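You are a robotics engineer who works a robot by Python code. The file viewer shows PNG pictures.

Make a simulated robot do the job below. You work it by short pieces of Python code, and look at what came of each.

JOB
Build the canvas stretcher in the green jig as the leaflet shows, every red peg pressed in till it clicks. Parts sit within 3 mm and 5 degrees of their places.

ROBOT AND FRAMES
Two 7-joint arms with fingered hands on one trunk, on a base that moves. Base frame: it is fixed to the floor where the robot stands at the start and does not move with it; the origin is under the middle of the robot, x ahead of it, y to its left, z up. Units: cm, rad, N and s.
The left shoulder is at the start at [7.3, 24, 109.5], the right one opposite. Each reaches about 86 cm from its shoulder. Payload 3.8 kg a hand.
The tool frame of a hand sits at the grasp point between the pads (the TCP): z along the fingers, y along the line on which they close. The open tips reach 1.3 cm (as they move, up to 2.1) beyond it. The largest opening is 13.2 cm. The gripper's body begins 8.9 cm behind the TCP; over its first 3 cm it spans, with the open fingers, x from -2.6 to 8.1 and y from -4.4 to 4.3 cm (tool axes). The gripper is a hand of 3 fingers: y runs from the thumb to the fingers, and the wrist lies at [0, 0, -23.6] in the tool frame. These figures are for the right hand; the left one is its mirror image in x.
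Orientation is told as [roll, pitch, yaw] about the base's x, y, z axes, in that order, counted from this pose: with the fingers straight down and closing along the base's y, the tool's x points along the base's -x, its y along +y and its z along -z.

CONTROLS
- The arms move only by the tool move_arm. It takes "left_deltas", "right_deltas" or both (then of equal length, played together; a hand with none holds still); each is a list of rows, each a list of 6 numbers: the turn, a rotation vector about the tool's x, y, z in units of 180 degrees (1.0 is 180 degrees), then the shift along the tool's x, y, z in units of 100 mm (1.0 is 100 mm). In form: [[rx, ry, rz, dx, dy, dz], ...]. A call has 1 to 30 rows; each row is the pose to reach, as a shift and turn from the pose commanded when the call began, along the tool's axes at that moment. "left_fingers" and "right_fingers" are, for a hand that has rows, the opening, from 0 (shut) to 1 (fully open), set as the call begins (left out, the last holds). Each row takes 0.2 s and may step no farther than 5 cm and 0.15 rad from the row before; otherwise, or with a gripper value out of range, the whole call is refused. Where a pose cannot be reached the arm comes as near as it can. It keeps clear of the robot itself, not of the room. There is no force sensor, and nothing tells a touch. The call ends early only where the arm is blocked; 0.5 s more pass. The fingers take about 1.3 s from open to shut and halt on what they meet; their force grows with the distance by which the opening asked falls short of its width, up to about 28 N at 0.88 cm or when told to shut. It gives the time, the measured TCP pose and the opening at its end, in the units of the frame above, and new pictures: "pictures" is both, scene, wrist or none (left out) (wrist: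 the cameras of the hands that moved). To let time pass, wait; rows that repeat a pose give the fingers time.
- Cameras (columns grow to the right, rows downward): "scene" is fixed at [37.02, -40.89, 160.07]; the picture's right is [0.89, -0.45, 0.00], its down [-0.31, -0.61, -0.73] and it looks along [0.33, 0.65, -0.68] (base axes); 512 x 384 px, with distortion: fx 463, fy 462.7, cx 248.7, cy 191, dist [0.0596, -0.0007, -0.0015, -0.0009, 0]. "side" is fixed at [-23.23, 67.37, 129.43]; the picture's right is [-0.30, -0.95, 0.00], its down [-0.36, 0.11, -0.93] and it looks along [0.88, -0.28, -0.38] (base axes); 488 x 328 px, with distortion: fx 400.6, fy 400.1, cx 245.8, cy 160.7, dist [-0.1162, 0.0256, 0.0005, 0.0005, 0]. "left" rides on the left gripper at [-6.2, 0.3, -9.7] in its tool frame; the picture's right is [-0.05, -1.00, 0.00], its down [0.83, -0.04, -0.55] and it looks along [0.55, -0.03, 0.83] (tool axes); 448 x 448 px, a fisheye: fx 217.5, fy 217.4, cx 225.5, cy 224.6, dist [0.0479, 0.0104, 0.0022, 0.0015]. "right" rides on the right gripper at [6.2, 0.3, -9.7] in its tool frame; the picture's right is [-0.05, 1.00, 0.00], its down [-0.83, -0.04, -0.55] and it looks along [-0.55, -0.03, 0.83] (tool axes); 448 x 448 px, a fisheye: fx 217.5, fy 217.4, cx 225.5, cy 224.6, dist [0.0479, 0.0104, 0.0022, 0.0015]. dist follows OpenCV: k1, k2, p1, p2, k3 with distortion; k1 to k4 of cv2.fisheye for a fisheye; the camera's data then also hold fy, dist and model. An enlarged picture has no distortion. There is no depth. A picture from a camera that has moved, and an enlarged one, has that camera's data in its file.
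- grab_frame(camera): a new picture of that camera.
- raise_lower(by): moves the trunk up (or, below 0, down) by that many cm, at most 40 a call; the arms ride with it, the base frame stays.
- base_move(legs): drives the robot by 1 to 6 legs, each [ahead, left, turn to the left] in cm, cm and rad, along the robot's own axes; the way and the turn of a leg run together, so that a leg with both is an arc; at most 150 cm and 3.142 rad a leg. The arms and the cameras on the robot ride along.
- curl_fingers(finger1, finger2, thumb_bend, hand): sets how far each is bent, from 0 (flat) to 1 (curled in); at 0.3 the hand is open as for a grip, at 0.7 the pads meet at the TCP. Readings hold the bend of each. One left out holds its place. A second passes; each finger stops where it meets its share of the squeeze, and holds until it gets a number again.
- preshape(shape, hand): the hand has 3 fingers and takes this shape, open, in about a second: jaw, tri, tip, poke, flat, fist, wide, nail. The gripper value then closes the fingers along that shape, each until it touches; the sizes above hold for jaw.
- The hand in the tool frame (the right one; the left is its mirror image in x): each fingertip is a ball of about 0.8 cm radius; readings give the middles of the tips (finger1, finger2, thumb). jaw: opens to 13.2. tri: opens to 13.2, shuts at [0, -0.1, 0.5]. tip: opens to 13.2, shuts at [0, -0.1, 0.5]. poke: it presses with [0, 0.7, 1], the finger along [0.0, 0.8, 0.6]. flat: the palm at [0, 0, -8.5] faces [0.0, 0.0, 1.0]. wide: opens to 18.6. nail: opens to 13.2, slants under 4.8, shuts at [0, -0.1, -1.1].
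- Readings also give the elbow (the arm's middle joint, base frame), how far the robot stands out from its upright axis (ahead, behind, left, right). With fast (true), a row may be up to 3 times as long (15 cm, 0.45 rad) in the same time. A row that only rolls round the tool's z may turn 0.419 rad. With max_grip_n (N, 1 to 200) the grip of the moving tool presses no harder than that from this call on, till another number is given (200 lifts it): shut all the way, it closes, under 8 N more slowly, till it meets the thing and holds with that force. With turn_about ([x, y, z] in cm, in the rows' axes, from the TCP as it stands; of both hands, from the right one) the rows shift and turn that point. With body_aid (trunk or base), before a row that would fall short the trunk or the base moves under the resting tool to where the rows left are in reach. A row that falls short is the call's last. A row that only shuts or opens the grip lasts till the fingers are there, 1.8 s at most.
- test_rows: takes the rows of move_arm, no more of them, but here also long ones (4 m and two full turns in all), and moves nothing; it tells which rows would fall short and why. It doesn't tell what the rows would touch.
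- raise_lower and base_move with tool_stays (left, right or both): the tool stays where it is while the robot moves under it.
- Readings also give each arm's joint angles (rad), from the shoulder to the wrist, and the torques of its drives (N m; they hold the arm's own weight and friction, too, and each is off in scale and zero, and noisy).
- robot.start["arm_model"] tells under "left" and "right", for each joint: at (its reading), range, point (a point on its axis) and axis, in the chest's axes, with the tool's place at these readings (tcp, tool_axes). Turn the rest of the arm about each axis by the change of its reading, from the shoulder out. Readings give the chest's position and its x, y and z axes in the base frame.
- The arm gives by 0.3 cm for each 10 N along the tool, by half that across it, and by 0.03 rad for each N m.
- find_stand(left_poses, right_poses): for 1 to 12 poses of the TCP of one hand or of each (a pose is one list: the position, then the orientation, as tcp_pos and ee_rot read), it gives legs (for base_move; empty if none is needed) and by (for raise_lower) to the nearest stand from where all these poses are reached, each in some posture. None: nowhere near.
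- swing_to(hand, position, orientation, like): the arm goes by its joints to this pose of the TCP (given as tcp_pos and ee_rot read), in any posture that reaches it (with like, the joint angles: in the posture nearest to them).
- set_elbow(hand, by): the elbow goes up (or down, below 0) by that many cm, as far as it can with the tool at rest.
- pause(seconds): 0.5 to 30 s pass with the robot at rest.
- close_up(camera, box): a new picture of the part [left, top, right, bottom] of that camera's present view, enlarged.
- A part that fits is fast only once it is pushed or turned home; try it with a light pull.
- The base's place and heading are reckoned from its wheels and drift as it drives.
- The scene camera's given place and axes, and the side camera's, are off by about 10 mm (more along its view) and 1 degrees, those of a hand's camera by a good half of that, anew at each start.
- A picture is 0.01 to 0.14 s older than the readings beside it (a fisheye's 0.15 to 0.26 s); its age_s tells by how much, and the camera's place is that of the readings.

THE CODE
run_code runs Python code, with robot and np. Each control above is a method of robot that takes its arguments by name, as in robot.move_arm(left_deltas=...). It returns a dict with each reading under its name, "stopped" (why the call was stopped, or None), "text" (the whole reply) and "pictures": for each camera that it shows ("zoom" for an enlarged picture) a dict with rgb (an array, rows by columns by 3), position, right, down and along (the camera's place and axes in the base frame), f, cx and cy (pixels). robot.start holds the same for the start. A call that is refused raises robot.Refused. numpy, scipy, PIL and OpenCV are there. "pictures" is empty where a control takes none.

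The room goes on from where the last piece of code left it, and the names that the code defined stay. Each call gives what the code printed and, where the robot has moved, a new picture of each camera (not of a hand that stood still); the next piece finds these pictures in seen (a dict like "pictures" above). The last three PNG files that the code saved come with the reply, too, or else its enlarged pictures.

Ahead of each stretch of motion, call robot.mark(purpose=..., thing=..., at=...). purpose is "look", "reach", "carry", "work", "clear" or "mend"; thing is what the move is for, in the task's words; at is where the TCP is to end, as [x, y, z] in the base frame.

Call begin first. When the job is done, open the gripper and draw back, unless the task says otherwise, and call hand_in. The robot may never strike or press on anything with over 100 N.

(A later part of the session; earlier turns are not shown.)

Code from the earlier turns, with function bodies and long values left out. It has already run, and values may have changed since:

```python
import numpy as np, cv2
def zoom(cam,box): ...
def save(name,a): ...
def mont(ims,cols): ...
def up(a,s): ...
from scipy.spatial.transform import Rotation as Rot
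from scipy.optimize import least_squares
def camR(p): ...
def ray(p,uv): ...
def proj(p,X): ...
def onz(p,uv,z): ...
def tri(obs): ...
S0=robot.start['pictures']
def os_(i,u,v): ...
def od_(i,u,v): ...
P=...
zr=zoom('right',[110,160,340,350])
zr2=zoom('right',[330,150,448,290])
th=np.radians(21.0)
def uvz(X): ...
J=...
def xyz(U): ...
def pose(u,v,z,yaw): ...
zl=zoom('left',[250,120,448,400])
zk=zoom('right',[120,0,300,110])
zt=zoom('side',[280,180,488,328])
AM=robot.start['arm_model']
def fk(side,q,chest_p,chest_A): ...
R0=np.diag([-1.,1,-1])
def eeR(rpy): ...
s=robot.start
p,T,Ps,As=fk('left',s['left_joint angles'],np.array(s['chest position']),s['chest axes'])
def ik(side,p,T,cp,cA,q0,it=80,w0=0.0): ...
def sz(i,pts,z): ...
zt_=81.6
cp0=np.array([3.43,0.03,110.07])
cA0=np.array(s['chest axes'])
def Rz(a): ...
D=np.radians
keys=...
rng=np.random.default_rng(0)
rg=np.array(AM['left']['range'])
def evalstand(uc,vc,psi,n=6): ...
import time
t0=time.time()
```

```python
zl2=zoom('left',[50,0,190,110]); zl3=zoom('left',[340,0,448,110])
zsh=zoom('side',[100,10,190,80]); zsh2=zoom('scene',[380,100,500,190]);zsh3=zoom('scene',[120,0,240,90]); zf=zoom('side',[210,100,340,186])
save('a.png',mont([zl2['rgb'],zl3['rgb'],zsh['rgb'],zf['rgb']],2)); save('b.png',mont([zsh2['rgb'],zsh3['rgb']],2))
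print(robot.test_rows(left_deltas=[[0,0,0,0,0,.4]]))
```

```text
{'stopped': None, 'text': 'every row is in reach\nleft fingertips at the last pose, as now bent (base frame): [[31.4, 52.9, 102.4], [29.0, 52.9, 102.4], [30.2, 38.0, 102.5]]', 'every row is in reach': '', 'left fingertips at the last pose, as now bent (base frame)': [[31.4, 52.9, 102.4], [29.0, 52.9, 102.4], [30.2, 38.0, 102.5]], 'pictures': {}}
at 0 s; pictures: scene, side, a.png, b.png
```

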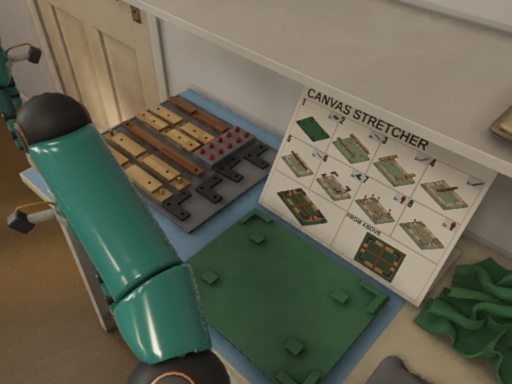

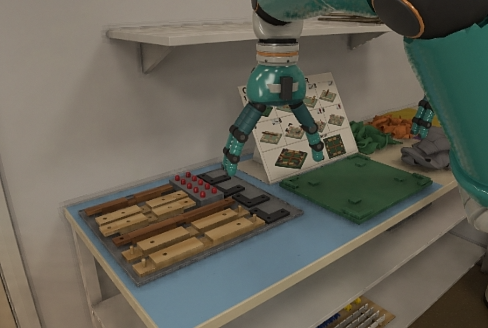

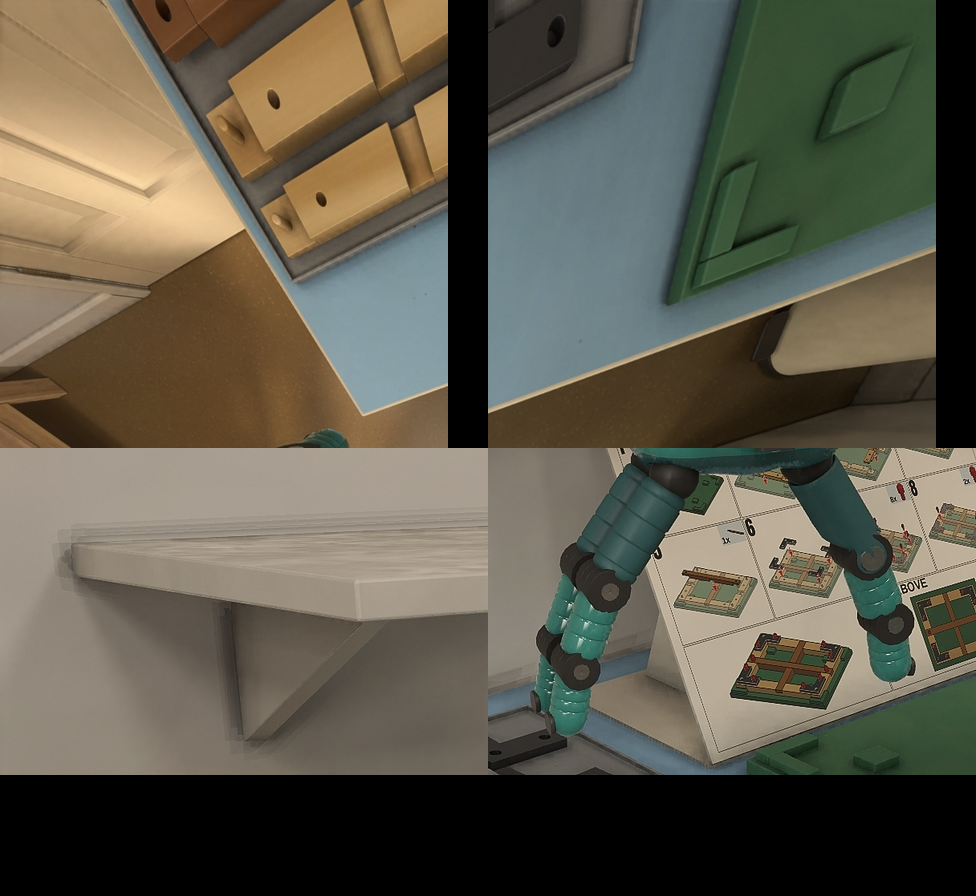

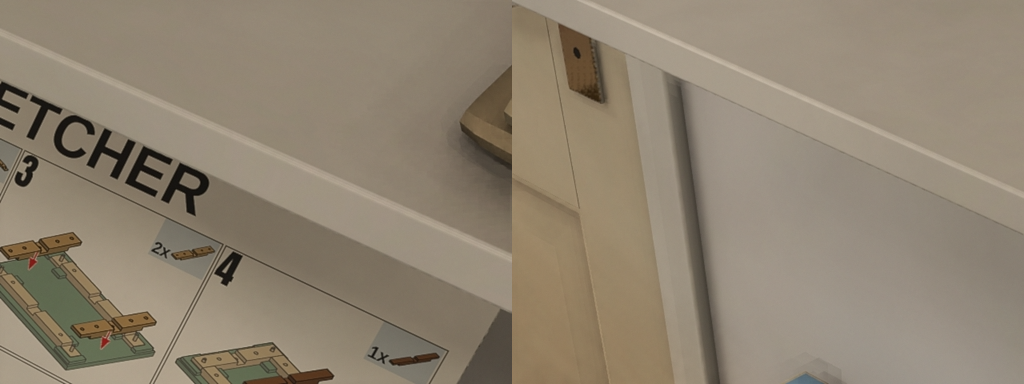

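```python
def which(p):
    for k in ('scene','side','left','right'):
        if np.linalg.norm(np.array(p['position'])-S0[k]['position'])<0.5: return k
def corr(p,c):
    q=dict(p); R=Rot.from_rotvec(c[:3]).as_matrix()
    for k in ('right','down','along'): q[k]=R@np.array(p[k])
    q['position']=np.array(p['position'])+c[3:]; return q
O={k:list(v) for k,v in {**P,**J}.items()}
O['lb2_hl'].append((zl2,(274,99))); O['lbr_l'].append((zl2,(163,7)))
O['lb1_hl']=[(zl2,(321,199)),od_(1,802,155)]
O['lb1_hr'].append((zr2,(235,213))); O['sb1_r'].append((zr2,(256,329))); O['sb2_r'].append((zr2,(242,358)))
O['pl1a'].append((zl3,(555-488,32))); O['tray'].append((zl3,(633-488,65))); O['blk_nl'].append((zl3,(870-488,88))); O['near_left'].append((zl3,(672-488,303)))
O['tcorner']=[(zl2,(362,414)),(S0['scene'],(20,173))]
O['tfar']=[os_(1,698,51),od_(0,3,130)]
fixed={'lthumb':(xyz([0,0,0])[0],)}
names=list(O); cams=['scene','side','left','right']
X0=np.array([tri(O[k])[0] for k in names])
ft=np.array(s['left_tcp_pos'])+np.array(s['left_fingertips'])@R0.T
def resid(x):
    C={c:x[6*i:6*i+6] for i,c in enumerate(cams)}; X=x[24:].reshape(-1,3); r=[]
    for k,Xk in zip(names,X):
        for p,uv in O[k]:
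            q=corr(p,C[which(p)]); d=ray(q,uv)[0]; w=Xk-q['position']; r+=list(np.cross(w,d)/0.15)
    for c in cams:
        g=1 if c in('scene','side') else .55
        r+=list(C[c][:3]/(0.012*g))+list(C[c][3:]/(0.9*g))
    for grp in ([k for k in names if k[:2] in('sb','lb')],[k for k in names if k[:3]=='blk'],['tcorner','tfar'],[k for k in names if k[:2]=='pl']):
        z=np.array([X[names.index(k),2] for k in grp]); r+=list((z-z.mean())/0.05)
    for Xk,uv in ((ft[2],(890-488,661-448)),(ft[1],(569-488,718-448))):
        q=corr(zf,C['side']); r+=list(np.cross(Xk-q['position'],ray(q,uv)[0])/0.2)
    return np.array(r)
sol=least_squares(resid,np.r_[np.zeros(24),X0.ravel()],loss='soft_l1')
C0={c:sol.x[6*i:6*i+6] for i,c in enumerate(cams)}
for c in cams: print(c,np.degrees(C0[c][:3]),C0[c][3:])
XB=dict(zip(names,sol.x[24:].reshape(-1,3)))
for k in names: print(k,uvz(XB[k])[0])
print(np.sqrt(np.mean(sol.fun**2)))
sc=corr(zsh2,C0['scene']); sc3=corr(zsh3,C0['scene']); sd=corr(zsh,C0['side'])
for z in (119,120,121,122,123): print(z,uvz(onz(sc,[(0,32),(511,252)],z))[:,:2].ravel(),uvz(onz(sc3,[(70,0),(511,182)],z))[:,:2].ravel(),'|',uvz(onz(sd,[(357,581-448),(73,544-448),(487,576-448)],z))[:,:2].ravel())
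```

```text
scene [-0.75  0.09  0.25] [ 0.12 -0.05 -0.51]
side [ 0.18 -0.52 -0.42] [-0.63  0.26  0.23]
left [ 0.18  0.12 -0.09] [-0.18  0.26 -0.81]
right [-0.15  0.02 -0.05] [0.34 0.09 0.33]
sb1_l [82.71 47.14 82.28]
sb2_l [87.47 46.42 82.28]
sb1_l2 [82.7  42.42 82.28]
sb2_l2 [87.5  41.68 82.28]
lbr_l [76.66 46.65 82.27]
lbr_r [76.52 18.21 82.28]
sb1_r [82.69 26.65 82.28]
sb2_r [87.47 25.9  82.28]
lb1_hr [65.52 22.92 82.28]
lb2_hr [71.12 22.93 82.28]
lb2_hl [71.21 41.97 82.27]
pl1c [64.41 14.58 81.32]
pl1a [64.51  9.89 81.32]
pl1b [69.13 14.66 81.32]
pl2c [73.5  13.   81.32]
pl2a [73.54  8.36 81.32]
peg_0 [82.11 21.83 83.87]
peg_1 [82.09 18.23 83.9 ]
peg_8 [95.38 21.78 83.92]
dow1 [65.48 18.2  83.05]
tray [62.09  4.96 80.9 ]
far_left [77.38 -1.31 81.4 ]
far_right [ 76.59 -37.16  82.16]
near_left [49.43 -1.1  80.92]
near_right [ 49.42 -36.9   81.22]
blk_fl [70.54 -8.1  82.1 ]
blk_fr [ 70.56 -29.93  82.1 ]
blk_nl [56.19 -8.01 82.12]
blk_nr [ 56.08 -29.84  82.1 ]
lb1_hl [65.53 42.02 82.27]
tcorner [46.83 51.9  79.99]
tfar [103.96  51.42  80.  ]
0.3175663949637084
119 [ 79.02 -24.97  79.22 -43.58] [79.28 36.28 80.03  5.74] | [133.32   0.85 202.54  -2.11 130.68  -9.71]
120 [ 77.56 -25.62  77.76 -43.78] [77.82 34.12 78.55  4.33] | [120.99   7.5  183.72   4.81 118.6   -2.07]
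121 [ 76.11 -26.28  76.3  -43.97] [76.36 31.95 77.07  2.91] | [108.66  14.14 164.89  11.74 106.52   5.57]
122 [ 74.65 -26.93  74.84 -44.17] [74.9  29.79 75.59  1.5 ] | [ 96.34  20.79 146.07  18.66  94.44  13.2 ]
123 [ 73.2  -27.59  73.38 -44.37] [73.43 27.62 74.11  0.09] | [ 84.01  27.44 127.25  25.59  82.36  20.84]
at 0 s; pictures: none, as the robot has not moved
```

```python
print(tri([(S0['right'],(92,118)),(S0['left'],(413,137))]))
print(onz(S0['right'],[(92,118),(40,42),(75,180)],0))
zc=zoom('right',[0,30,150,260]); 
sd=corr(zsh,C0['side'])
for uvp in [(246,740-448),(382,622-448),(230,604-448)]:
    d=uvz(ray(sd,uvp))[0]; o=uvz(sd['position'])[0]
    print([ (o+d*(uu-o[0])/d[0]).round(1) for uu in (80,85,90,104,106)])
zc2=zoom('left',[370,100,448,260])
```

```text
(array([ 32.36, -63.02,  10.68]), array([0.08, 0.08]))
[[ 32.62 -69.91   0.  ]
 [-18.94 -95.59   0.  ]
 [ 68.01 -95.12   0.  ]]
[array([ 80. ,  36. , 116.5]), array([ 85. ,  33.7, 115.7]), array([ 90. ,  31.4, 114.9]), array([104. ,  25. , 112.5]), array([106. ,  24.1, 112.2])]
[array([ 80. ,  28.4, 121.4]), array([ 85. ,  25.6, 120.8]), array([ 90. ,  22.9, 120.3]), array([104. ,  15.1, 118.8]), array([106. ,  14. , 118.6])]
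[array([ 80. ,  36.1, 122.7]), array([ 85. ,  33.9, 122.2]), array([ 90. ,  31.6, 121.8]), array([104. ,  25.2, 120.5]), array([106. ,  24.3, 120.3])]
at 0 s; pictures: 058_zoom.png, 059_zoom.png
```

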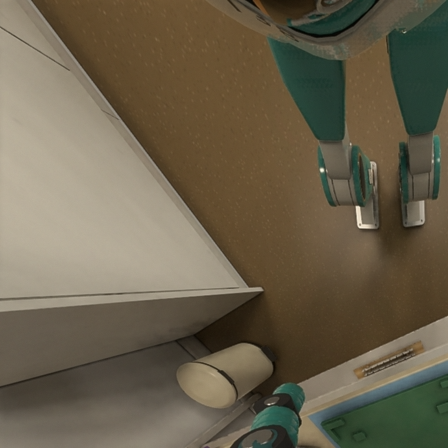

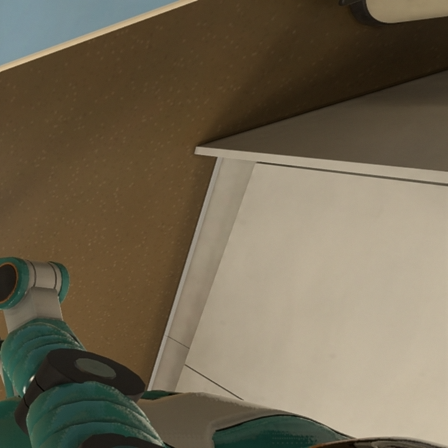

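```python
from scipy.spatial.transform import Slerp
from scipy.ndimage import gaussian_filter1d
last=dict(robot.start)
CMD={sd_:(np.array(last[sd_+'_tcp_pos'],float),eeR([0,0,0])) for sd_ in ('left','right')}
def meas(side='left',r=None):
    r=r or last; return np.array(r[side+'_tcp_pos'],float),eeR(r[side+'_ee_rot'])
def TP(u,v,z,yaw,R=None):
    return (xyz([u,v,z])[0],Rz(th+D(yaw))@R0 if R is None else R)
def plan(start,wps,step=4.2,astep=0.13,blend=1.0,n=None):
    ps=[start]+list(wps); L=[0]
    for a,b in zip(ps[:-1],ps[1:]):
        L.append(L[-1]+max(np.linalg.norm(b[0]-a[0])/step,Rot.from_matrix(a[1].T@b[1]).magnitude()/astep,1e-3))
    L=np.array(L); N=600; t=np.linspace(0,L[-1],N)
    Pp=np.array([np.interp(t,L,[p[0][i] for p in ps]) for i in range(3)]).T
    Q=Slerp(L,Rot.from_matrix([p[1] for p in ps]))(t).as_quat()
    for i in range(1,N):
        if Q[i]@Q[i-1]<0: Q[i]*=-1
    if len(wps)>1 and blend>0:
        sg=min(blend*0.3/L[-1]*N,N/8); k=int(min(4*sg+2,N-1))
        def sm(A):
            B=np.r_[2*A[0]-A[k:0:-1],A,2*A[-1]-A[-2:-k-2:-1]]; return gaussian_filter1d(B,sg,axis=0)[k:-k]
        Pp=sm(Pp);Q=sm(Q)
    if n is None: n=int(np.ceil(L[-1]+1.6))
    v=np.ones(n)
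    if n>=4: v[0]=.5;v[-1]=.25;v[-2]=.65
    elif n>=2: v[-1]=.5
    f=np.cumsum(v)/v.sum()*(N-1)
    out=[(np.array([np.interp(x,np.arange(N),Pp[:,i]) for i in range(3)]),Rot.from_quat([np.interp(x,np.arange(N),Q[:,i]) for i in range(4)]).as_matrix()) for x in f]
    out[-1]=ps[-1]
    return out
def rows(start,path):
    return [list(map(float,np.r_[Rot.from_matrix(start[1].T@R).as_rotvec()/np.pi,start[1].T@(p-start[0])/10])) for p,R in path]
def rel(side='left',r=None):
    p,R=meas(side,r); e=Rot.from_matrix(Rz(-th)@R@R0.T).as_euler('xyz',degrees=True); return uvz(p)[0],e
def status(side='left'):
    p,e=rel(side); c=uvz(CMD[side][0])[0]
    print('t%.1f'%last['time'],side,'uvz',p,'rpy',e,'cmd-meas',c-p,'open',last[side+'_opening'],'elbow',uvz(last[side+'_elbow'])[0].round(0),'q',np.array(last[side+'_joint angles']),'chest',last['chest position'],'stopped',last['stopped'])
def run(lp=None,rp=None,lf=None,rf=None,quiet=False,**kw):
    global last
    n=max(len(lp or []),len(rp or []))
    if lp: lp=lp+[lp[-1]]*(n-len(lp))
    if rp: rp=rp+[rp[-1]]*(n-len(rp))
    for i in range(0,n,30):
        a=dict(kw)
        if lp: a['left_deltas']=rows(CMD['left'],lp[i:i+30])
        if rp: a['right_deltas']=rows(CMD['right'],rp[i:i+30])
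        if lf is not None and i==0: a['left_fingers']=float(lf)
        if rf is not None and i==0: a['right_fingers']=float(rf)
        r=robot.move_arm(**a); last={**last,**r}
        if lp: CMD['left']=lp[i:i+30][-1]
        if rp: CMD['right']=rp[i:i+30][-1]
        if r['stopped']:
            print('STOPPED',r['text']); raise RuntimeError('stopped')
    if not quiet:
        if lp: status('left')
        if rp: status('right')
    return r
def test(side,path):
    r=robot.test_rows(**{side+'_deltas':rows(CMD[side],path[::max(1,int(np.ceil(len(path)/29)))]+[path[-1]])}); return r['text'].split('fingertips')[0]
def mark(purpose,thing,p): robot.mark(purpose=purpose,thing=thing,at=[round(float(x),1) for x in (p[0] if isinstance(p,tuple) else p)])
drive=xyz([22.2,-2.4,0])[0]; print(drive)
Lg=TP(63-22.2,33+2.4,91.5,90); Rg=TP(38-22.2,-57+2.4,96,48)
lp=plan(CMD['left'],[Lg]); rp=plan(CMD['right'],[Rg]); n=max(len(lp),len(rp)); lp=plan(CMD['left'],[Lg],n=n); rp=plan(CMD['right'],[Rg],n=n)
print(n,test('left',lp),test('right',rp))
```

```text
[21.59  5.72  0.  ]
17 every row is in reach
left  every row is in reach
right
at 0 s; pictures: scene, side
```

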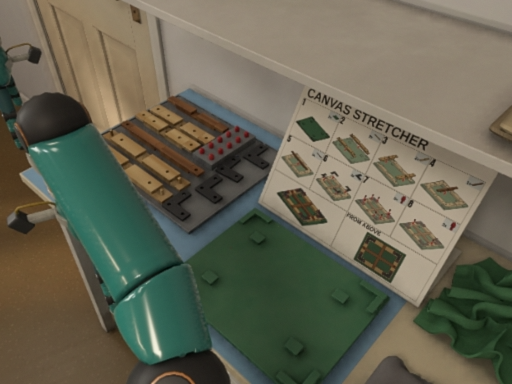

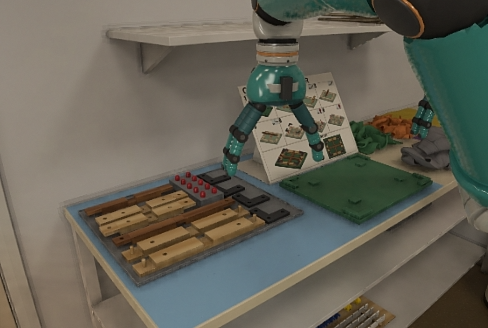

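```python
mark('reach','first long bar (right arm goes aside)',Lg)
r=run(lp,rp,lf=0.36)
print(r['text'])
```

```text
t3.9 left uvz [40.88 35.45 91.44] rpy [ 0.11  0.23 90.04] cmd-meas [-0.08 -0.05  0.06] open 4.78 elbow [ 17.  44. 130.] q [ 1.16  2.52 -1.18  2.32 -1.08  0.99  0.46] chest [3.31, 0.02, 109.98] stopped None
t3.9 right uvz [ 15.84 -54.43  96.05] rpy [-0.11 -0.17 48.04] cmd-meas [-0.04 -0.17 -0.05] open 13.2 elbow [-14. -52. 124.] q [ 1.41  2.2  -1.02  2.12  1.98 -1.39 -2.42] chest [3.31, 0.02, 109.98] stopped None
time: 3.9
left_tcp_pos: [25.46, 47.74, 91.44]
left_ee_rot: [0.002, 0.004, 1.938]
left_opening: 4.78
left_shape: jaw
left_bend: [0.56, 0.56, 0.55]
left_fingertips: [[-1.17, 3.15, 0.42], [1.16, 3.18, 0.48], [-0.09, -3.31, 0.39]]
left_joint angles: [1.155, 2.524, -1.178, 2.316, -1.084, 0.995, 0.463]
left_joint torques: [0.02, 7.02, 4.47, -1.7, 0.12, 0.0, 0.05]
left_elbow: [-0.2, 47.41, 130.19]
right_tcp_pos: [34.29, -45.14, 96.05]
right_ee_rot: [-0.002, -0.003, 1.205]
right_opening: 13.2
right_shape: jaw
right_bend: [0.3, 0.3, 0.3]
right_fingertips: [[1.23, 7.43, 0.47], [-1.14, 7.39, 0.5], [0.05, -7.47, 0.38]]
right_joint angles: [1.407, 2.196, -1.019, 2.122, 1.984, -1.388, -2.423]
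right_joint torques: [4.62, 7.26, 5.63, -2.18, -0.13, -0.04, -0.05]
right_elbow: [5.87, -53.01, 124.05]
left joints allow a turn about the tool's z of: [3.491, -2.618]
right joints allow a turn about the tool's z of: [5.76, -0.524]
trunk travel left (down, up): [-40.0, 8.2]
robot x, y, heading: [-0.11, 0.02, -0.0]
stands out: [42.6, 28.0, 56.0, 60.4]
chest position: [3.31, 0.02, 109.98]
chest axes: [[0.9143, 0.0, -0.4051], [0.0, 1.0, 0.0], [0.4051, 0.0, 0.9143]]
at 4 s; pictures: scene, right, left, side
```

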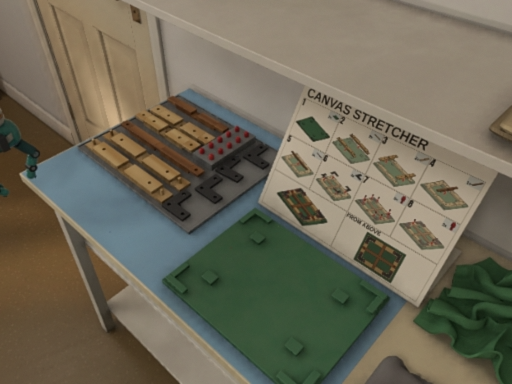

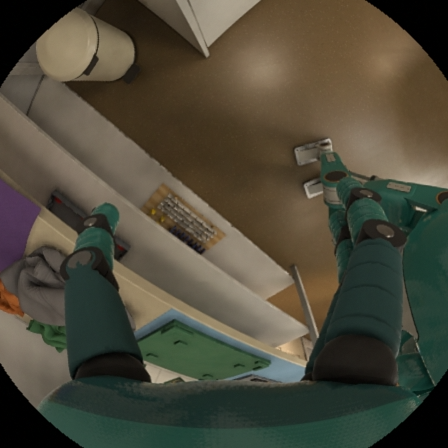

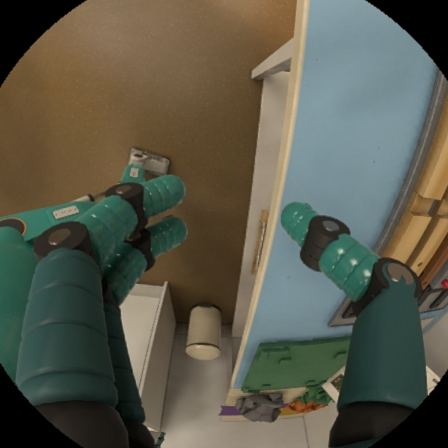

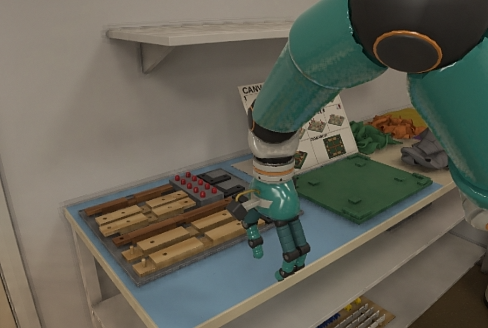

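```python
def tiles(cam,box,w,h,ov=0.85):
    out=[]
    nx=int(np.ceil((box[2]-box[0]-w)/(w*ov)))+1; ny=int(np.ceil((box[3]-box[1]-h)/(h*ov)))+1
    for y in np.linspace(box[1],box[3]-h,ny):
        for x in np.linspace(box[0],box[2]-w,nx):
            out.append(zoom(cam,[x,y,x+w,y+h]))
    return out
def ortho(pics,ub,vb,z,ppc=20,fix=None):
    # top view in the table frame: up = +u, left = +v
    us=np.arange(ub[1],ub[0],-1/ppc); vs=np.arange(vb[1],vb[0],-1/ppc)
    V,U=np.meshgrid(vs,us); X=xyz(np.c_[U.ravel(),V.ravel(),np.full(U.size,z)])
    out=np.zeros(U.shape+(3,),np.uint8); best=np.zeros(U.shape)
    for p in pics:
        q=fix(p) if fix else p
        uv=proj(q,X).astype(np.float32); mx=uv[:,0].reshape(U.shape); my=uv[:,1].reshape(U.shape); H,W=p['rgb'].shape[:2]
        front=(((X-q['position'])@np.array(q['along']))>0).reshape(U.shape)
        w=np.minimum(np.minimum(mx,W-1-mx),np.minimum(my,H-1-my))*front
        im=cv2.remap(p['rgb'],mx,my,cv2.INTER_LINEAR); m=w>best; out[m]=im[m]; best[m]=w[m]
    return out
ST=tiles('scene',[76,88,290,236],84,63); SJ=tiles('scene',[156,200,400,384],84,63)
print(len(ST),len(SJ),ST[0]['f'])
fs=lambda p:corr(p,C0['scene'])
save('a.png',ortho(ST,(60,100),(3,52),82.28,20,fs)); save('b.png',ortho(SJ,(47,80),(-40,2),82.1,24,fs))
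zf=zoom('side',[215,160,335,290]); zg=zoom('left',[250,170,448,370]); save('c.png',mont([zf['rgb'],zg['rgb']],2))
```

```text
9 16 2828.8
at 4 s; pictures: a.png, b.png, c.png
```

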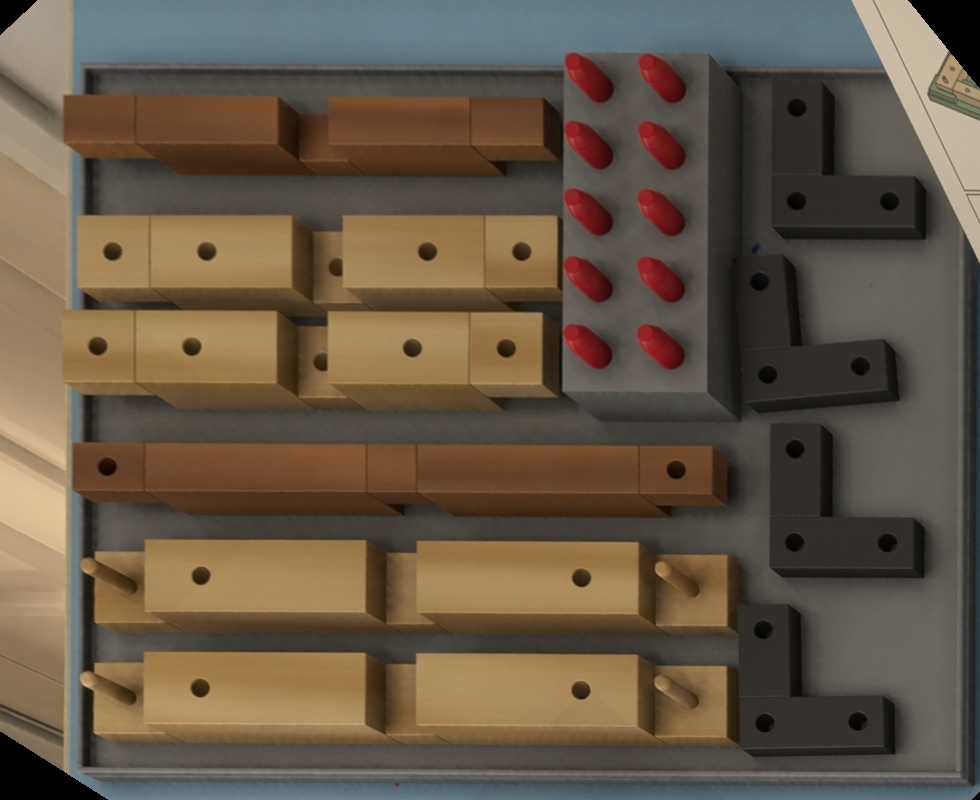

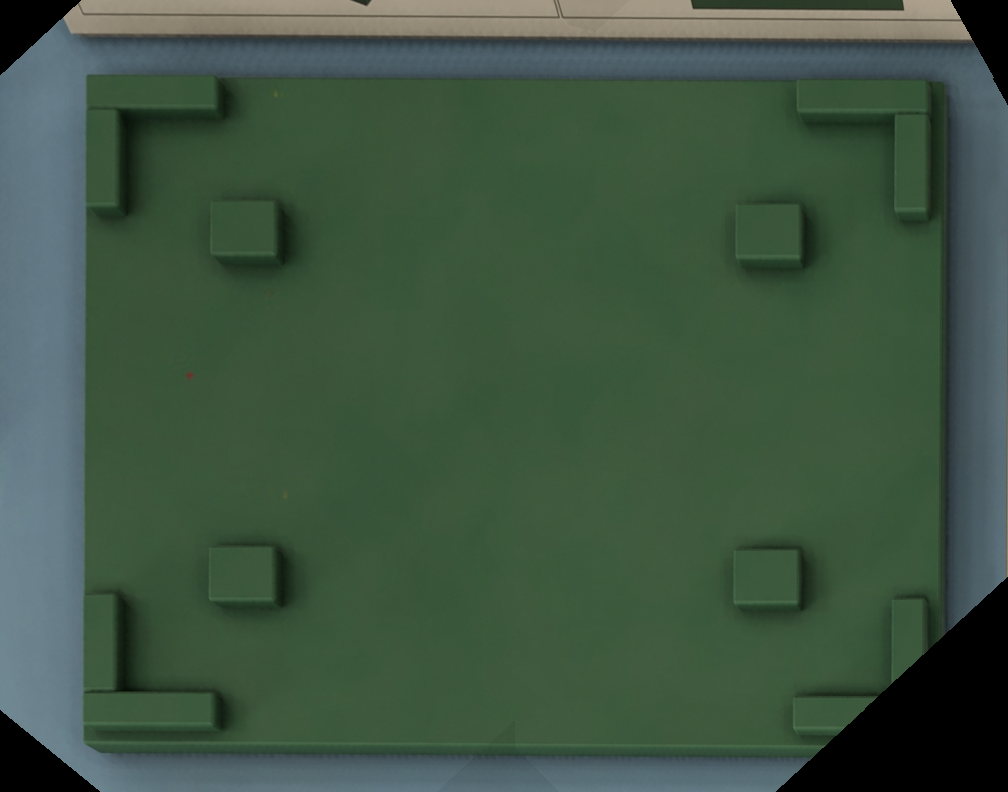

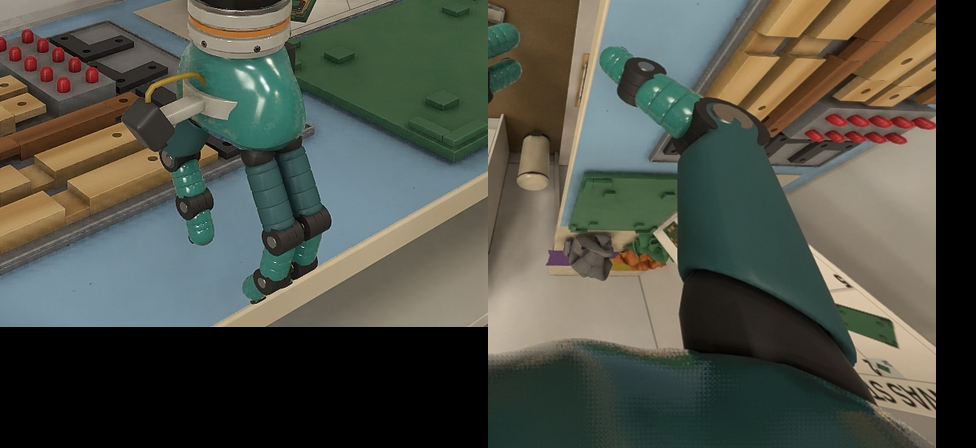

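```python
def totool(p,side='left',r=None):
    t,R=meas(side,r); q=dict(p)
    q['position']=R.T@(np.array(p['position'])-t)
    for k in ('right','down','along'): q[k]=R.T@np.array(p[k])
    return q
za=zoom('left',[265,185,425,345]); zb=zoom('left',[35,150,195,310])
qa=totool(za); print(qa['position'],qa['right'],qa['down'],qa['along'])
def sideview(pics,x,yb,zb_,ppc=50):
    ys=np.arange(yb[1],yb[0],-1/ppc); zs_=np.arange(zb_[0],zb_[1],1/ppc); Y,Z_=np.meshgrid(ys,zs_)
    X=np.c_[np.full(Y.size,x),Y.ravel(),Z_.ravel()]; out=np.zeros(Y.shape+(3,),np.uint8)
    for p in pics:
        uv=proj(p,X).astype(np.float32); im=cv2.remap(p['rgb'],uv[:,0].reshape(Y.shape),uv[:,1].reshape(Y.shape),cv2.INTER_LINEAR); m=im.sum(2)>0; out[m]=im[m]
    for y in range(int(yb[0]),int(yb[1])+1): cv2.line(out,(int((yb[1]-y)*ppc),0),(int((yb[1]-y)*ppc),8 if y else 30),(255,255,0),1)
    return out
save('a.png',mont([za['rgb'],zb['rgb']],2))
save('b.png',sideview([totool(seen['left']),qa,totool(zb)],-0.9,(-9,9),(-7,3)))
```

```text
[-6.16  0.39 -9.86] [-0.05 -1.   -0.  ] [ 0.83 -0.04 -0.55] [ 0.55 -0.03  0.83]
at 4 s; pictures: a.png, b.png
```

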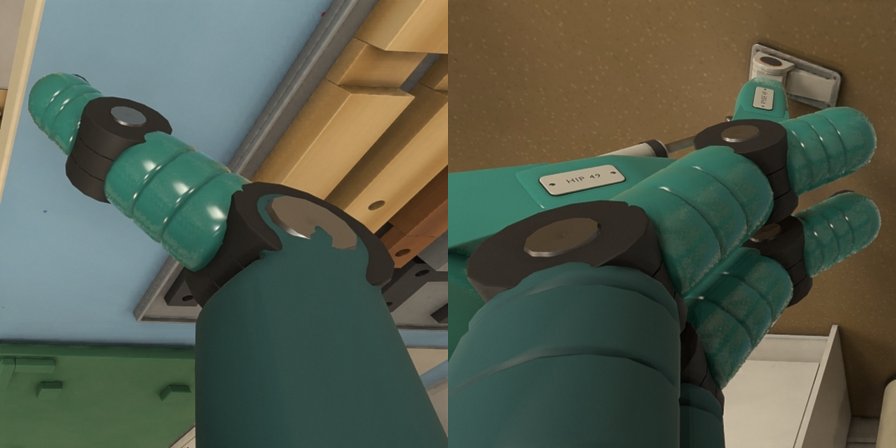

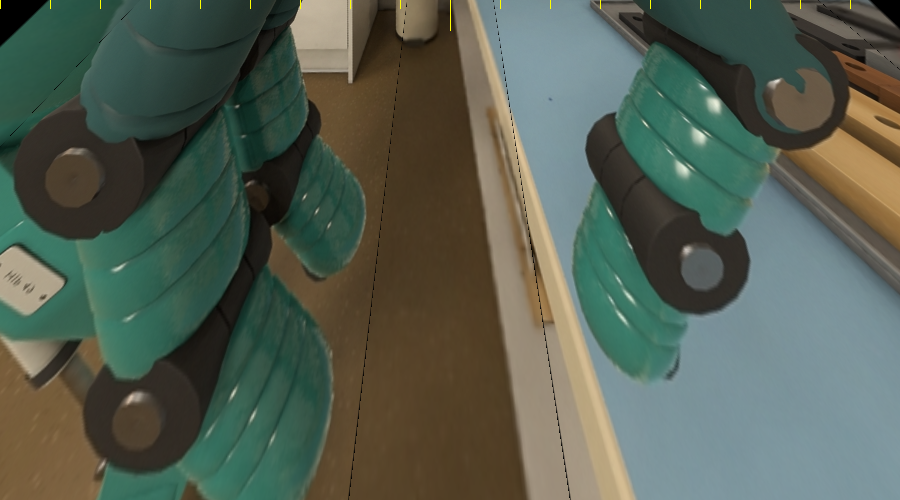

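```python
mark('reach','first long bar',TP(63,33,91.5,90))
def sync(r,sides=('left','right')):
    global last
    last={**last,**r}
    for sd_ in sides: CMD[sd_]=meas(sd_)
r=robot.base_move(legs=[[21.6,5.7,0]]); sync(r); print(r['text']); status('left'); status('right')
```

```text
time: 6.0
left_tcp_pos: [47.03, 53.35, 91.47]
left_ee_rot: [0.002, 0.004, 1.937]
left_opening: 4.78
left_shape: jaw
left_bend: [0.56, 0.56, 0.55]
left_fingertips: [[-1.17, 3.15, 0.42], [1.16, 3.18, 0.48], [-0.09, -3.31, 0.39]]
left_joint angles: [1.155, 2.524, -1.178, 2.316, -1.084, 0.997, 0.463]
left_joint torques: [0.15, 7.73, 4.18, -1.76, 0.11, -0.02, -0.03]
left_elbow: [21.25, 53.42, 130.03]
right_tcp_pos: [55.86, -39.34, 96.01]
right_ee_rot: [0.0, -0.003, 1.208]
right_opening: 13.2
right_shape: jaw
right_bend: [0.3, 0.3, 0.3]
right_fingertips: [[1.23, 7.43, 0.47], [-1.14, 7.39, 0.5], [0.05, -7.47, 0.38]]
right_joint angles: [1.407, 2.194, -1.019, 2.124, 1.983, -1.388, -2.419]
right_joint torques: [4.09, 7.02, 5.69, -2.23, -0.02, -0.2, -0.06]
right_elbow: [27.22, -47.22, 124.08]
trunk travel left (down, up): [-39.9, 8.2]
robot x, y, heading: [21.42, 5.38, -0.001]
stands out: [42.7, 28.0, 56.0, 60.4]
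chest position: [24.85, 5.82, 110.08]
chest axes: [[0.914, 0.0012, -0.4058], [-0.0014, 1.0, -0.0001], [0.4058, 0.0007, 0.914]]
t6.0 left uvz [63.03 32.95 91.47] rpy [ 0.11  0.23 89.98] cmd-meas [0. 0. 0.] open 4.78 elbow [ 39.  42. 130.] q [ 1.16  2.52 -1.18  2.32 -1.08  1.    0.46] chest [24.85, 5.82, 110.08] stopped None
t6.0 right uvz [ 38.05 -56.75  96.01] rpy [ 0.   -0.17 48.21] cmd-meas [0. 0. 0.] open 13.2 elbow [  8. -54. 124.] q [ 1.41  2.19 -1.02  2.12  1.98 -1.39 -2.42] chest [24.85, 5.82, 110.08] stopped None
at 6 s; pictures: scene, right, left, side
```

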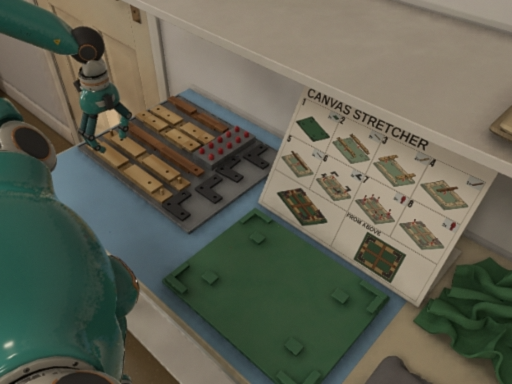

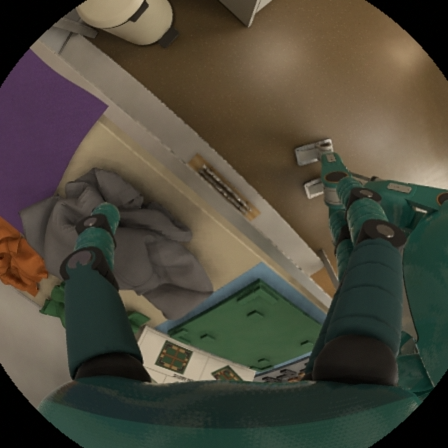

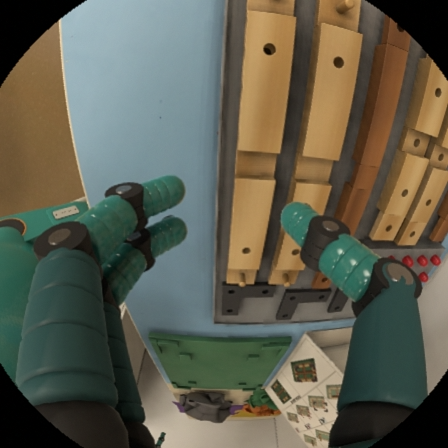

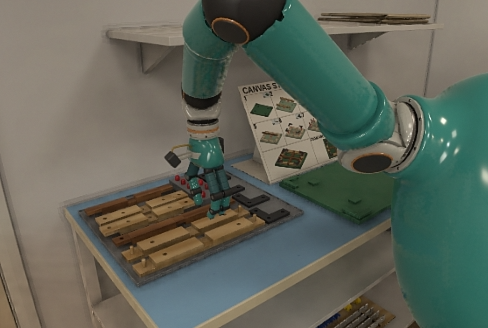

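```python
from scipy.ndimage import map_coordinates, gaussian_filter
def orth(R): U,_,Vt=np.linalg.svd(R); return U@Vt
def nominal(cam):
    p=S0[cam]
    if cam in('left','right'):
        R=orth(meas(cam,robot.start)[1].T@camR(p)); return np.array([-6.2 if cam=='left' else 6.2,0.3,-9.7]),R
    return np.array(p['position'],float),orth(camR(p))
NOM={c:nominal(c) for c in cams}
CAL={'scene':C0['scene'].copy(),'side':C0['side'].copy(),'left':np.zeros(6),'right':np.zeros(6)}
VIEWS={'scene':dict(cam='scene',d=np.zeros(6)),'side':dict(cam='side',d=np.zeros(6))}
def newview(cam='left'):
    k='%s%.2f'%(cam[0],last['time']); 
    if k not in VIEWS: VIEWS[k]=dict(cam=cam,tcp=meas(cam),cmd=CMD[cam],d=np.zeros(6))
    return k
def rv(v): return Rot.from_rotvec(v).as_matrix()
def tcpof(vk,d=None):
    V=VIEWS[vk]; d=V['d'] if d is None else d
    return V['tcp'][0]+d[3:],rv(d[:3])@V['tcp'][1]
def campose(vk,cal=None,d=None):
    V=VIEWS[vk]; c=CAL[V['cam']] if cal is None else cal; p,R=NOM[V['cam']]; p=p+c[3:]; R=rv(c[:3])@R
    if 'tcp' in V:
        t,T=tcpof(vk,d); return t+T@p,T@R
    return p,R
def fix(p):
    q=dict(p); o,R=campose(p['view']); q['position']=o; q['right'],q['down'],q['along']=R.T; return q
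def full(vk):
    q=dict(S0[VIEWS[vk]['cam']]); q['view']=vk; return fix(q)
def zoomv(vk,box):
    p=zoom(VIEWS[vk]['cam'],box); p['view']=vk; return p
def look(vk,X,w=76):
    q=full(vk); H,W=q['rgb'].shape[:2]; uv=proj(q,X).mean(0); h=w*H/W
    x=np.clip(uv[0]-w/2,0,W-w); y=np.clip(uv[1]-h/2,0,H-h)
    return zoomv(vk,[x,y,x+w,y+h])
for p in ST+SJ: p['view']='scene'
def U2(u,v,z): return xyz([u,v,z])[0]
def patch(pics,X,half=1.0,ppc=80):
    c=uvz(X)[0]; return ortho(pics,(c[0]-half,c[0]+half),(c[1]-half,c[1]+half),c[2],ppc,fix)
def findhole(pics,X,r0=0.47,search=0.8,sign=1,ppc=60):
    half=search+r0+0.4; im=patch(pics,X,half,ppc); g=np.log(gaussian_filter(im.astype(float).mean(2),1.2)+8); n=g.shape[0]
    gy,gx=np.gradient(g); a=np.linspace(0,2*np.pi,72,endpoint=False); ca,sa=np.cos(a),np.sin(a)
    s_=np.percentile(np.hypot(gx,gy),97)+1e-6
    best=None
    for rr in np.array([.92,1,1.08])*r0*ppc:
        sc_=np.zeros_like(g)
        for c_,s2 in zip(ca[::2],sa[::2]):
            sc_+=np.roll(np.tanh(sign*(gx*c_+gy*s2)/s_),(-int(round(rr*s2)),-int(round(rr*c_))),(0,1))
        m=int((r0+.35)*ppc); sub=sc_[m:-m,m:-m]; i=np.unravel_index(sub.argmax(),sub.shape)
        if best is None or sub.max()>best[0]: best=(sub.max()/36,i[1]+m,i[0]+m,rr) if best is None or sub.max()/36>best[0] else best
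    _,cx,cy,rr=best
    for it in range(2):
        t=rr+np.linspace(-.07,.07,29)*ppc; pr=map_coordinates(g,[cy+sa[:,None]*t,cx+ca[:,None]*t],order=1)
        d=sign*np.gradient(np.exp(pr),axis=1); w=np.maximum(d-0.5*d.max(1,keepdims=True),0)+1e-9; te=(w*t).sum(1)/w.sum(1); st=np.minimum(np.maximum(d.max(1),0)/np.median(np.abs(d.max(1))),1)
        ex,ey=cx+ca*te,cy+sa*te
        f=least_squares(lambda x:(np.hypot(ex-x[0],ey-x[1])-x[2])*st,[cx,cy,rr],loss='cauchy',f_scale=.6); cx,cy,rr=f.x
    c=uvz(X)[0]; Xn=U2(c[0]+half-cy/ppc,c[1]+half-cx/ppc,c[2])
    vis=im.copy()
    if vis.mean()<70: vis=np.clip(vis*2.5,0,255).astype(np.uint8)
    for x,y in zip(cx+ca[::4]*rr,cy+sa[::4]*rr): cv2.circle(vis,(int(round(x)),int(round(y))),1,(0,255,255),-1)
    return Xn,rr/ppc,float(np.median(np.abs(f.fun))/ppc),best[0],cv2.resize(vis,(160,160))
PT={};OBS=[]
def addobs(name,vk,X,sig=0.012):
    o,R=campose(vk); d=R.T@(X-o); OBS.append(dict(n=name,v=vk,d=d/np.linalg.norm(d),s=sig+0.00012*np.linalg.norm(d)))
def label(im,t): im=im.copy(); cv2.putText(im,t,(2,12),cv2.FONT_HERSHEY_SIMPLEX,.42,(255,255,0),1); return im
def px2(x,y,z):
    X=U2(100-y/20,52-x/20,82.28); o=campose('scene')[0]; return o+(X-o)*(z-o[2])/(82.28-o[2])
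init={'L1a':(200,688),'L1b':(581,690),'L2a':(201,575),'L2b':(582,577),'Ba':(107,466),'Bb':(676,469),'S1a':(97,345),'S1b':(192,346),'S1c':(412,347),'S1d':(506,348),'S2a':(112,251),'S2b':(207,251),'S2c':(427,251),'S2d':(522,251)}
initp={'P1c':(765,723),'P1r':(858,720),'P1f':(763,629),'P2c':(794,542),'P2r':(888,542),'P2f':(795,448),'P3c':(767,374),'P3r':(860,366),'P3f':(759,281),'P4c':(796,200),'P4r':(889,201),'P4f':(796,106)}
vis=[]
for k,(x,y) in {**init,**initp}.items():
    X,rr,e,sc_,im=findhole(ST,px2(x,y,82.28 if k in init else 81.3),search=.3); PT[k]=X; addobs(k,'scene',X); vis.append(label(im,k)); print(k,uvz(X)[0],'%.3f %.3f %.2f'%(rr,e,sc_))
save('a.png',mont(vis,7))
v1=newview('left'); f1=dict(seen['left']); f1['view']=v1
save('b.png',ortho([f1],(56,100),(3,52),82.28,20,fix))
```

```text
L1a [65.62 42.01 82.28] 0.462 0.003 0.83
L1b [65.51 22.98 82.28] 0.464 0.003 0.84
L2a [71.24 41.97 82.28] 0.457 0.006 0.82
L2b [71.13 22.94 82.28] 0.464 0.005 0.84
Ba [76.69 46.66 82.28] 0.454 0.007 0.82
Bb [76.53 18.21 82.28] 0.460 0.005 0.85
S1a [82.73 47.13 82.28] 0.460 0.004 0.82
S1b [82.69 42.43 82.28] 0.459 0.004 0.81
S1c [82.63 31.4  82.28] 0.460 0.004 0.82
S1d [82.61 26.7  82.28] 0.461 0.004 0.84
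S2a [87.45 46.39 82.28] 0.456 0.004 0.82
S2b [87.46 41.68 82.28] 0.463 0.003 0.81
S2c [87.45 30.65 82.28] 0.460 0.004 0.82
S2d [87.45 25.94 82.28] 0.463 0.005 0.82
P1c [64.42 14.6  81.3 ] 0.470 0.005 0.78
P1r [64.51  9.89 81.3 ] 0.474 0.005 0.79
P1f [69.14 14.68 81.3 ] 0.469 0.005 0.80
P2c [73.57 13.1  81.3 ] 0.470 0.004 0.80
P2r [73.55  8.39 81.3 ] 0.474 0.007 0.79
P2f [78.3  13.07 81.3 ] 0.467 0.004 0.81
P3c [82.07 14.46 81.3 ] 0.463 0.006 0.82
P3r [82.49  9.77 81.3 ] 0.466 0.005 0.81
P3f [86.78 14.87 81.3 ] 0.463 0.005 0.82
P4c [90.86 13.   81.3 ] 0.466 0.007 0.82
P4r [90.84  8.3  81.3 ] 0.465 0.006 0.83
P4f [95.59 12.98 81.3 ] 0.464 0.006 0.83
at 6 s; pictures: a.png, b.png
```

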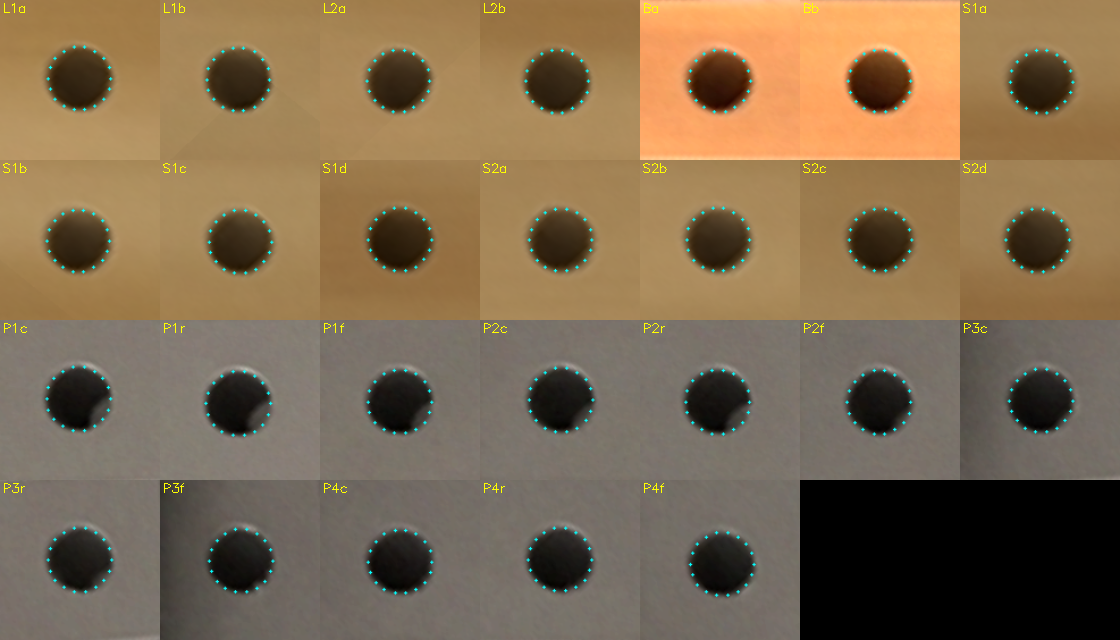

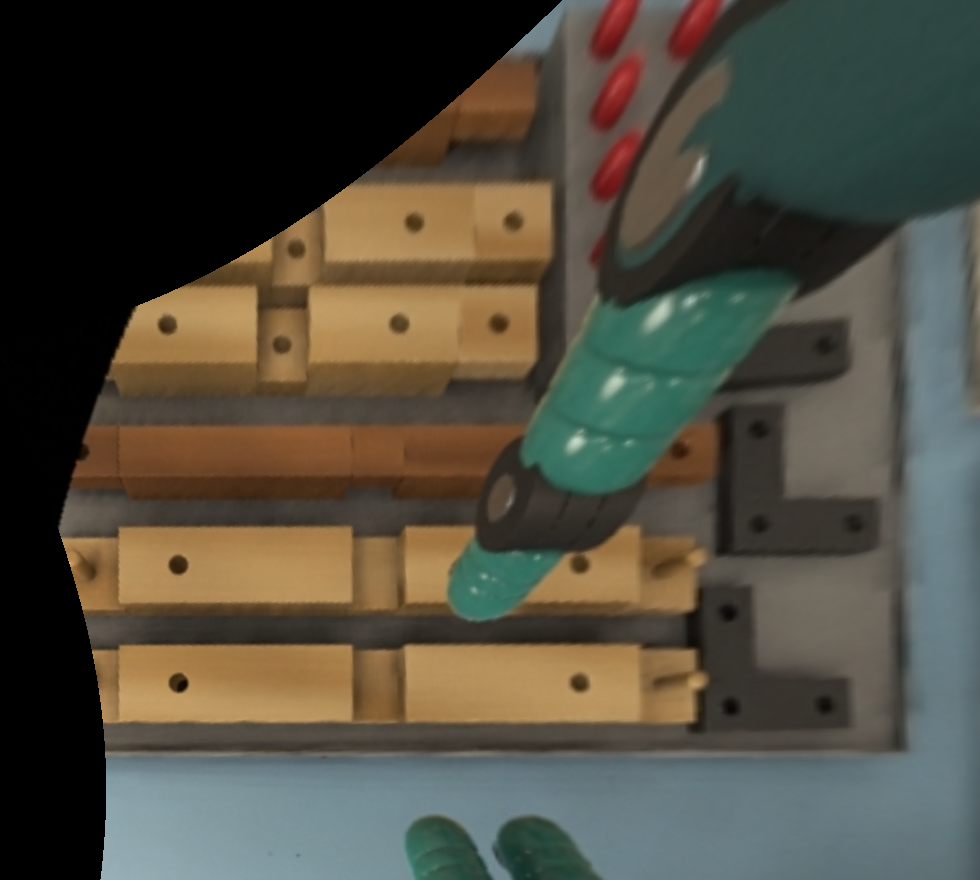

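```python
def tipsW(side='left',r=None):
    r=r or last; t,R=meas(side,r); return t+np.array(r[side+'_fingertips'])@R.T
tz=[look(v1,X,60) for X in tipsW()]
zs_=look('scene',tipsW(),60); zd_=look('side',tipsW(),60)
def overlay(p,Xs,r=0.8):
    q=fix(p); im=p['rgb'].copy()
    for X in np.reshape(Xs,(-1,3)):
        d=X-q['position']; d/=np.linalg.norm(d); a=np.cross(d,[0,0,1.]); a/=np.linalg.norm(a); b=np.cross(d,a)
        t=np.linspace(0,6.28,30); uv=proj(q,X+r*(np.outer(np.cos(t),a)+np.outer(np.sin(t),b)))
        for x,y in uv: cv2.circle(im,(int(round(x)),int(round(y))),1,(255,0,255),-1)
    return im
save('a.png',mont([overlay(p,tipsW()) for p in tz],3)); save('b.png',mont([overlay(zs_,tipsW()),overlay(zd_,tipsW())],2))
vis=[]
g1={'L1a':(178,683),'L1b':(580,683),'L2a':(178,565),'L2b':(580,565),'S1b':(167,324),'S1c':(399,323),'S1d':(498,323),'S2c':(414,222),'S2d':(513,221),'P1c':(730,706),'P1r':(825,705),'P1f':(728,612),'P2c':(759,523),'P2r':(855,523),'P2f':(758,429),'Bb':(680,451)}
for k,(x,y) in g1.items():
    X=U2(100-y/20,52-x/20,82.28); p=look(v1,X,60); X,rr,e,sc_,im=findhole([p],X,search=.3,r0=.48); addobs(k,v1,X); vis.append(label(im,k)); print(k,uvz(X)[0],'%.3f %.3f %.2f'%(rr,e,sc_))
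save('c.png',mont(vis,8))
```

```text
L1a [65.91 43.07 82.28] 0.497 0.004 0.81
L1b [65.96 22.94 82.28] 0.493 0.005 0.88
L2a [71.82 43.08 82.28] 0.492 0.003 0.89
L2b [71.89 22.96 82.28] 0.490 0.004 0.74
S1b [83.83 43.62 82.28] 0.486 0.004 0.86
S1c [83.91 32.   82.28] 0.488 0.005 0.89
S1d [83.93 27.03 82.28] 0.488 0.005 0.88
S2c [88.99 31.24 82.28] 0.487 0.006 0.88
S2d [89.04 26.26 82.28] 0.489 0.006 0.87
P1c [64.79 15.38 82.28] 0.470 0.004 0.85
P1r [64.91 10.64 82.28] 0.466 0.005 0.84
P1f [69.52 15.5  82.28] 0.468 0.003 0.84
P2c [73.95 13.95 82.28] 0.468 0.005 0.84
P2r [73.97  9.2  82.28] 0.466 0.007 0.83
P2f [78.68 13.95 82.28] 0.465 0.006 0.84
Bb [77.63 17.98 82.28] 0.487 0.007 0.86
at 6 s; pictures: a.png, b.png, c.png
```

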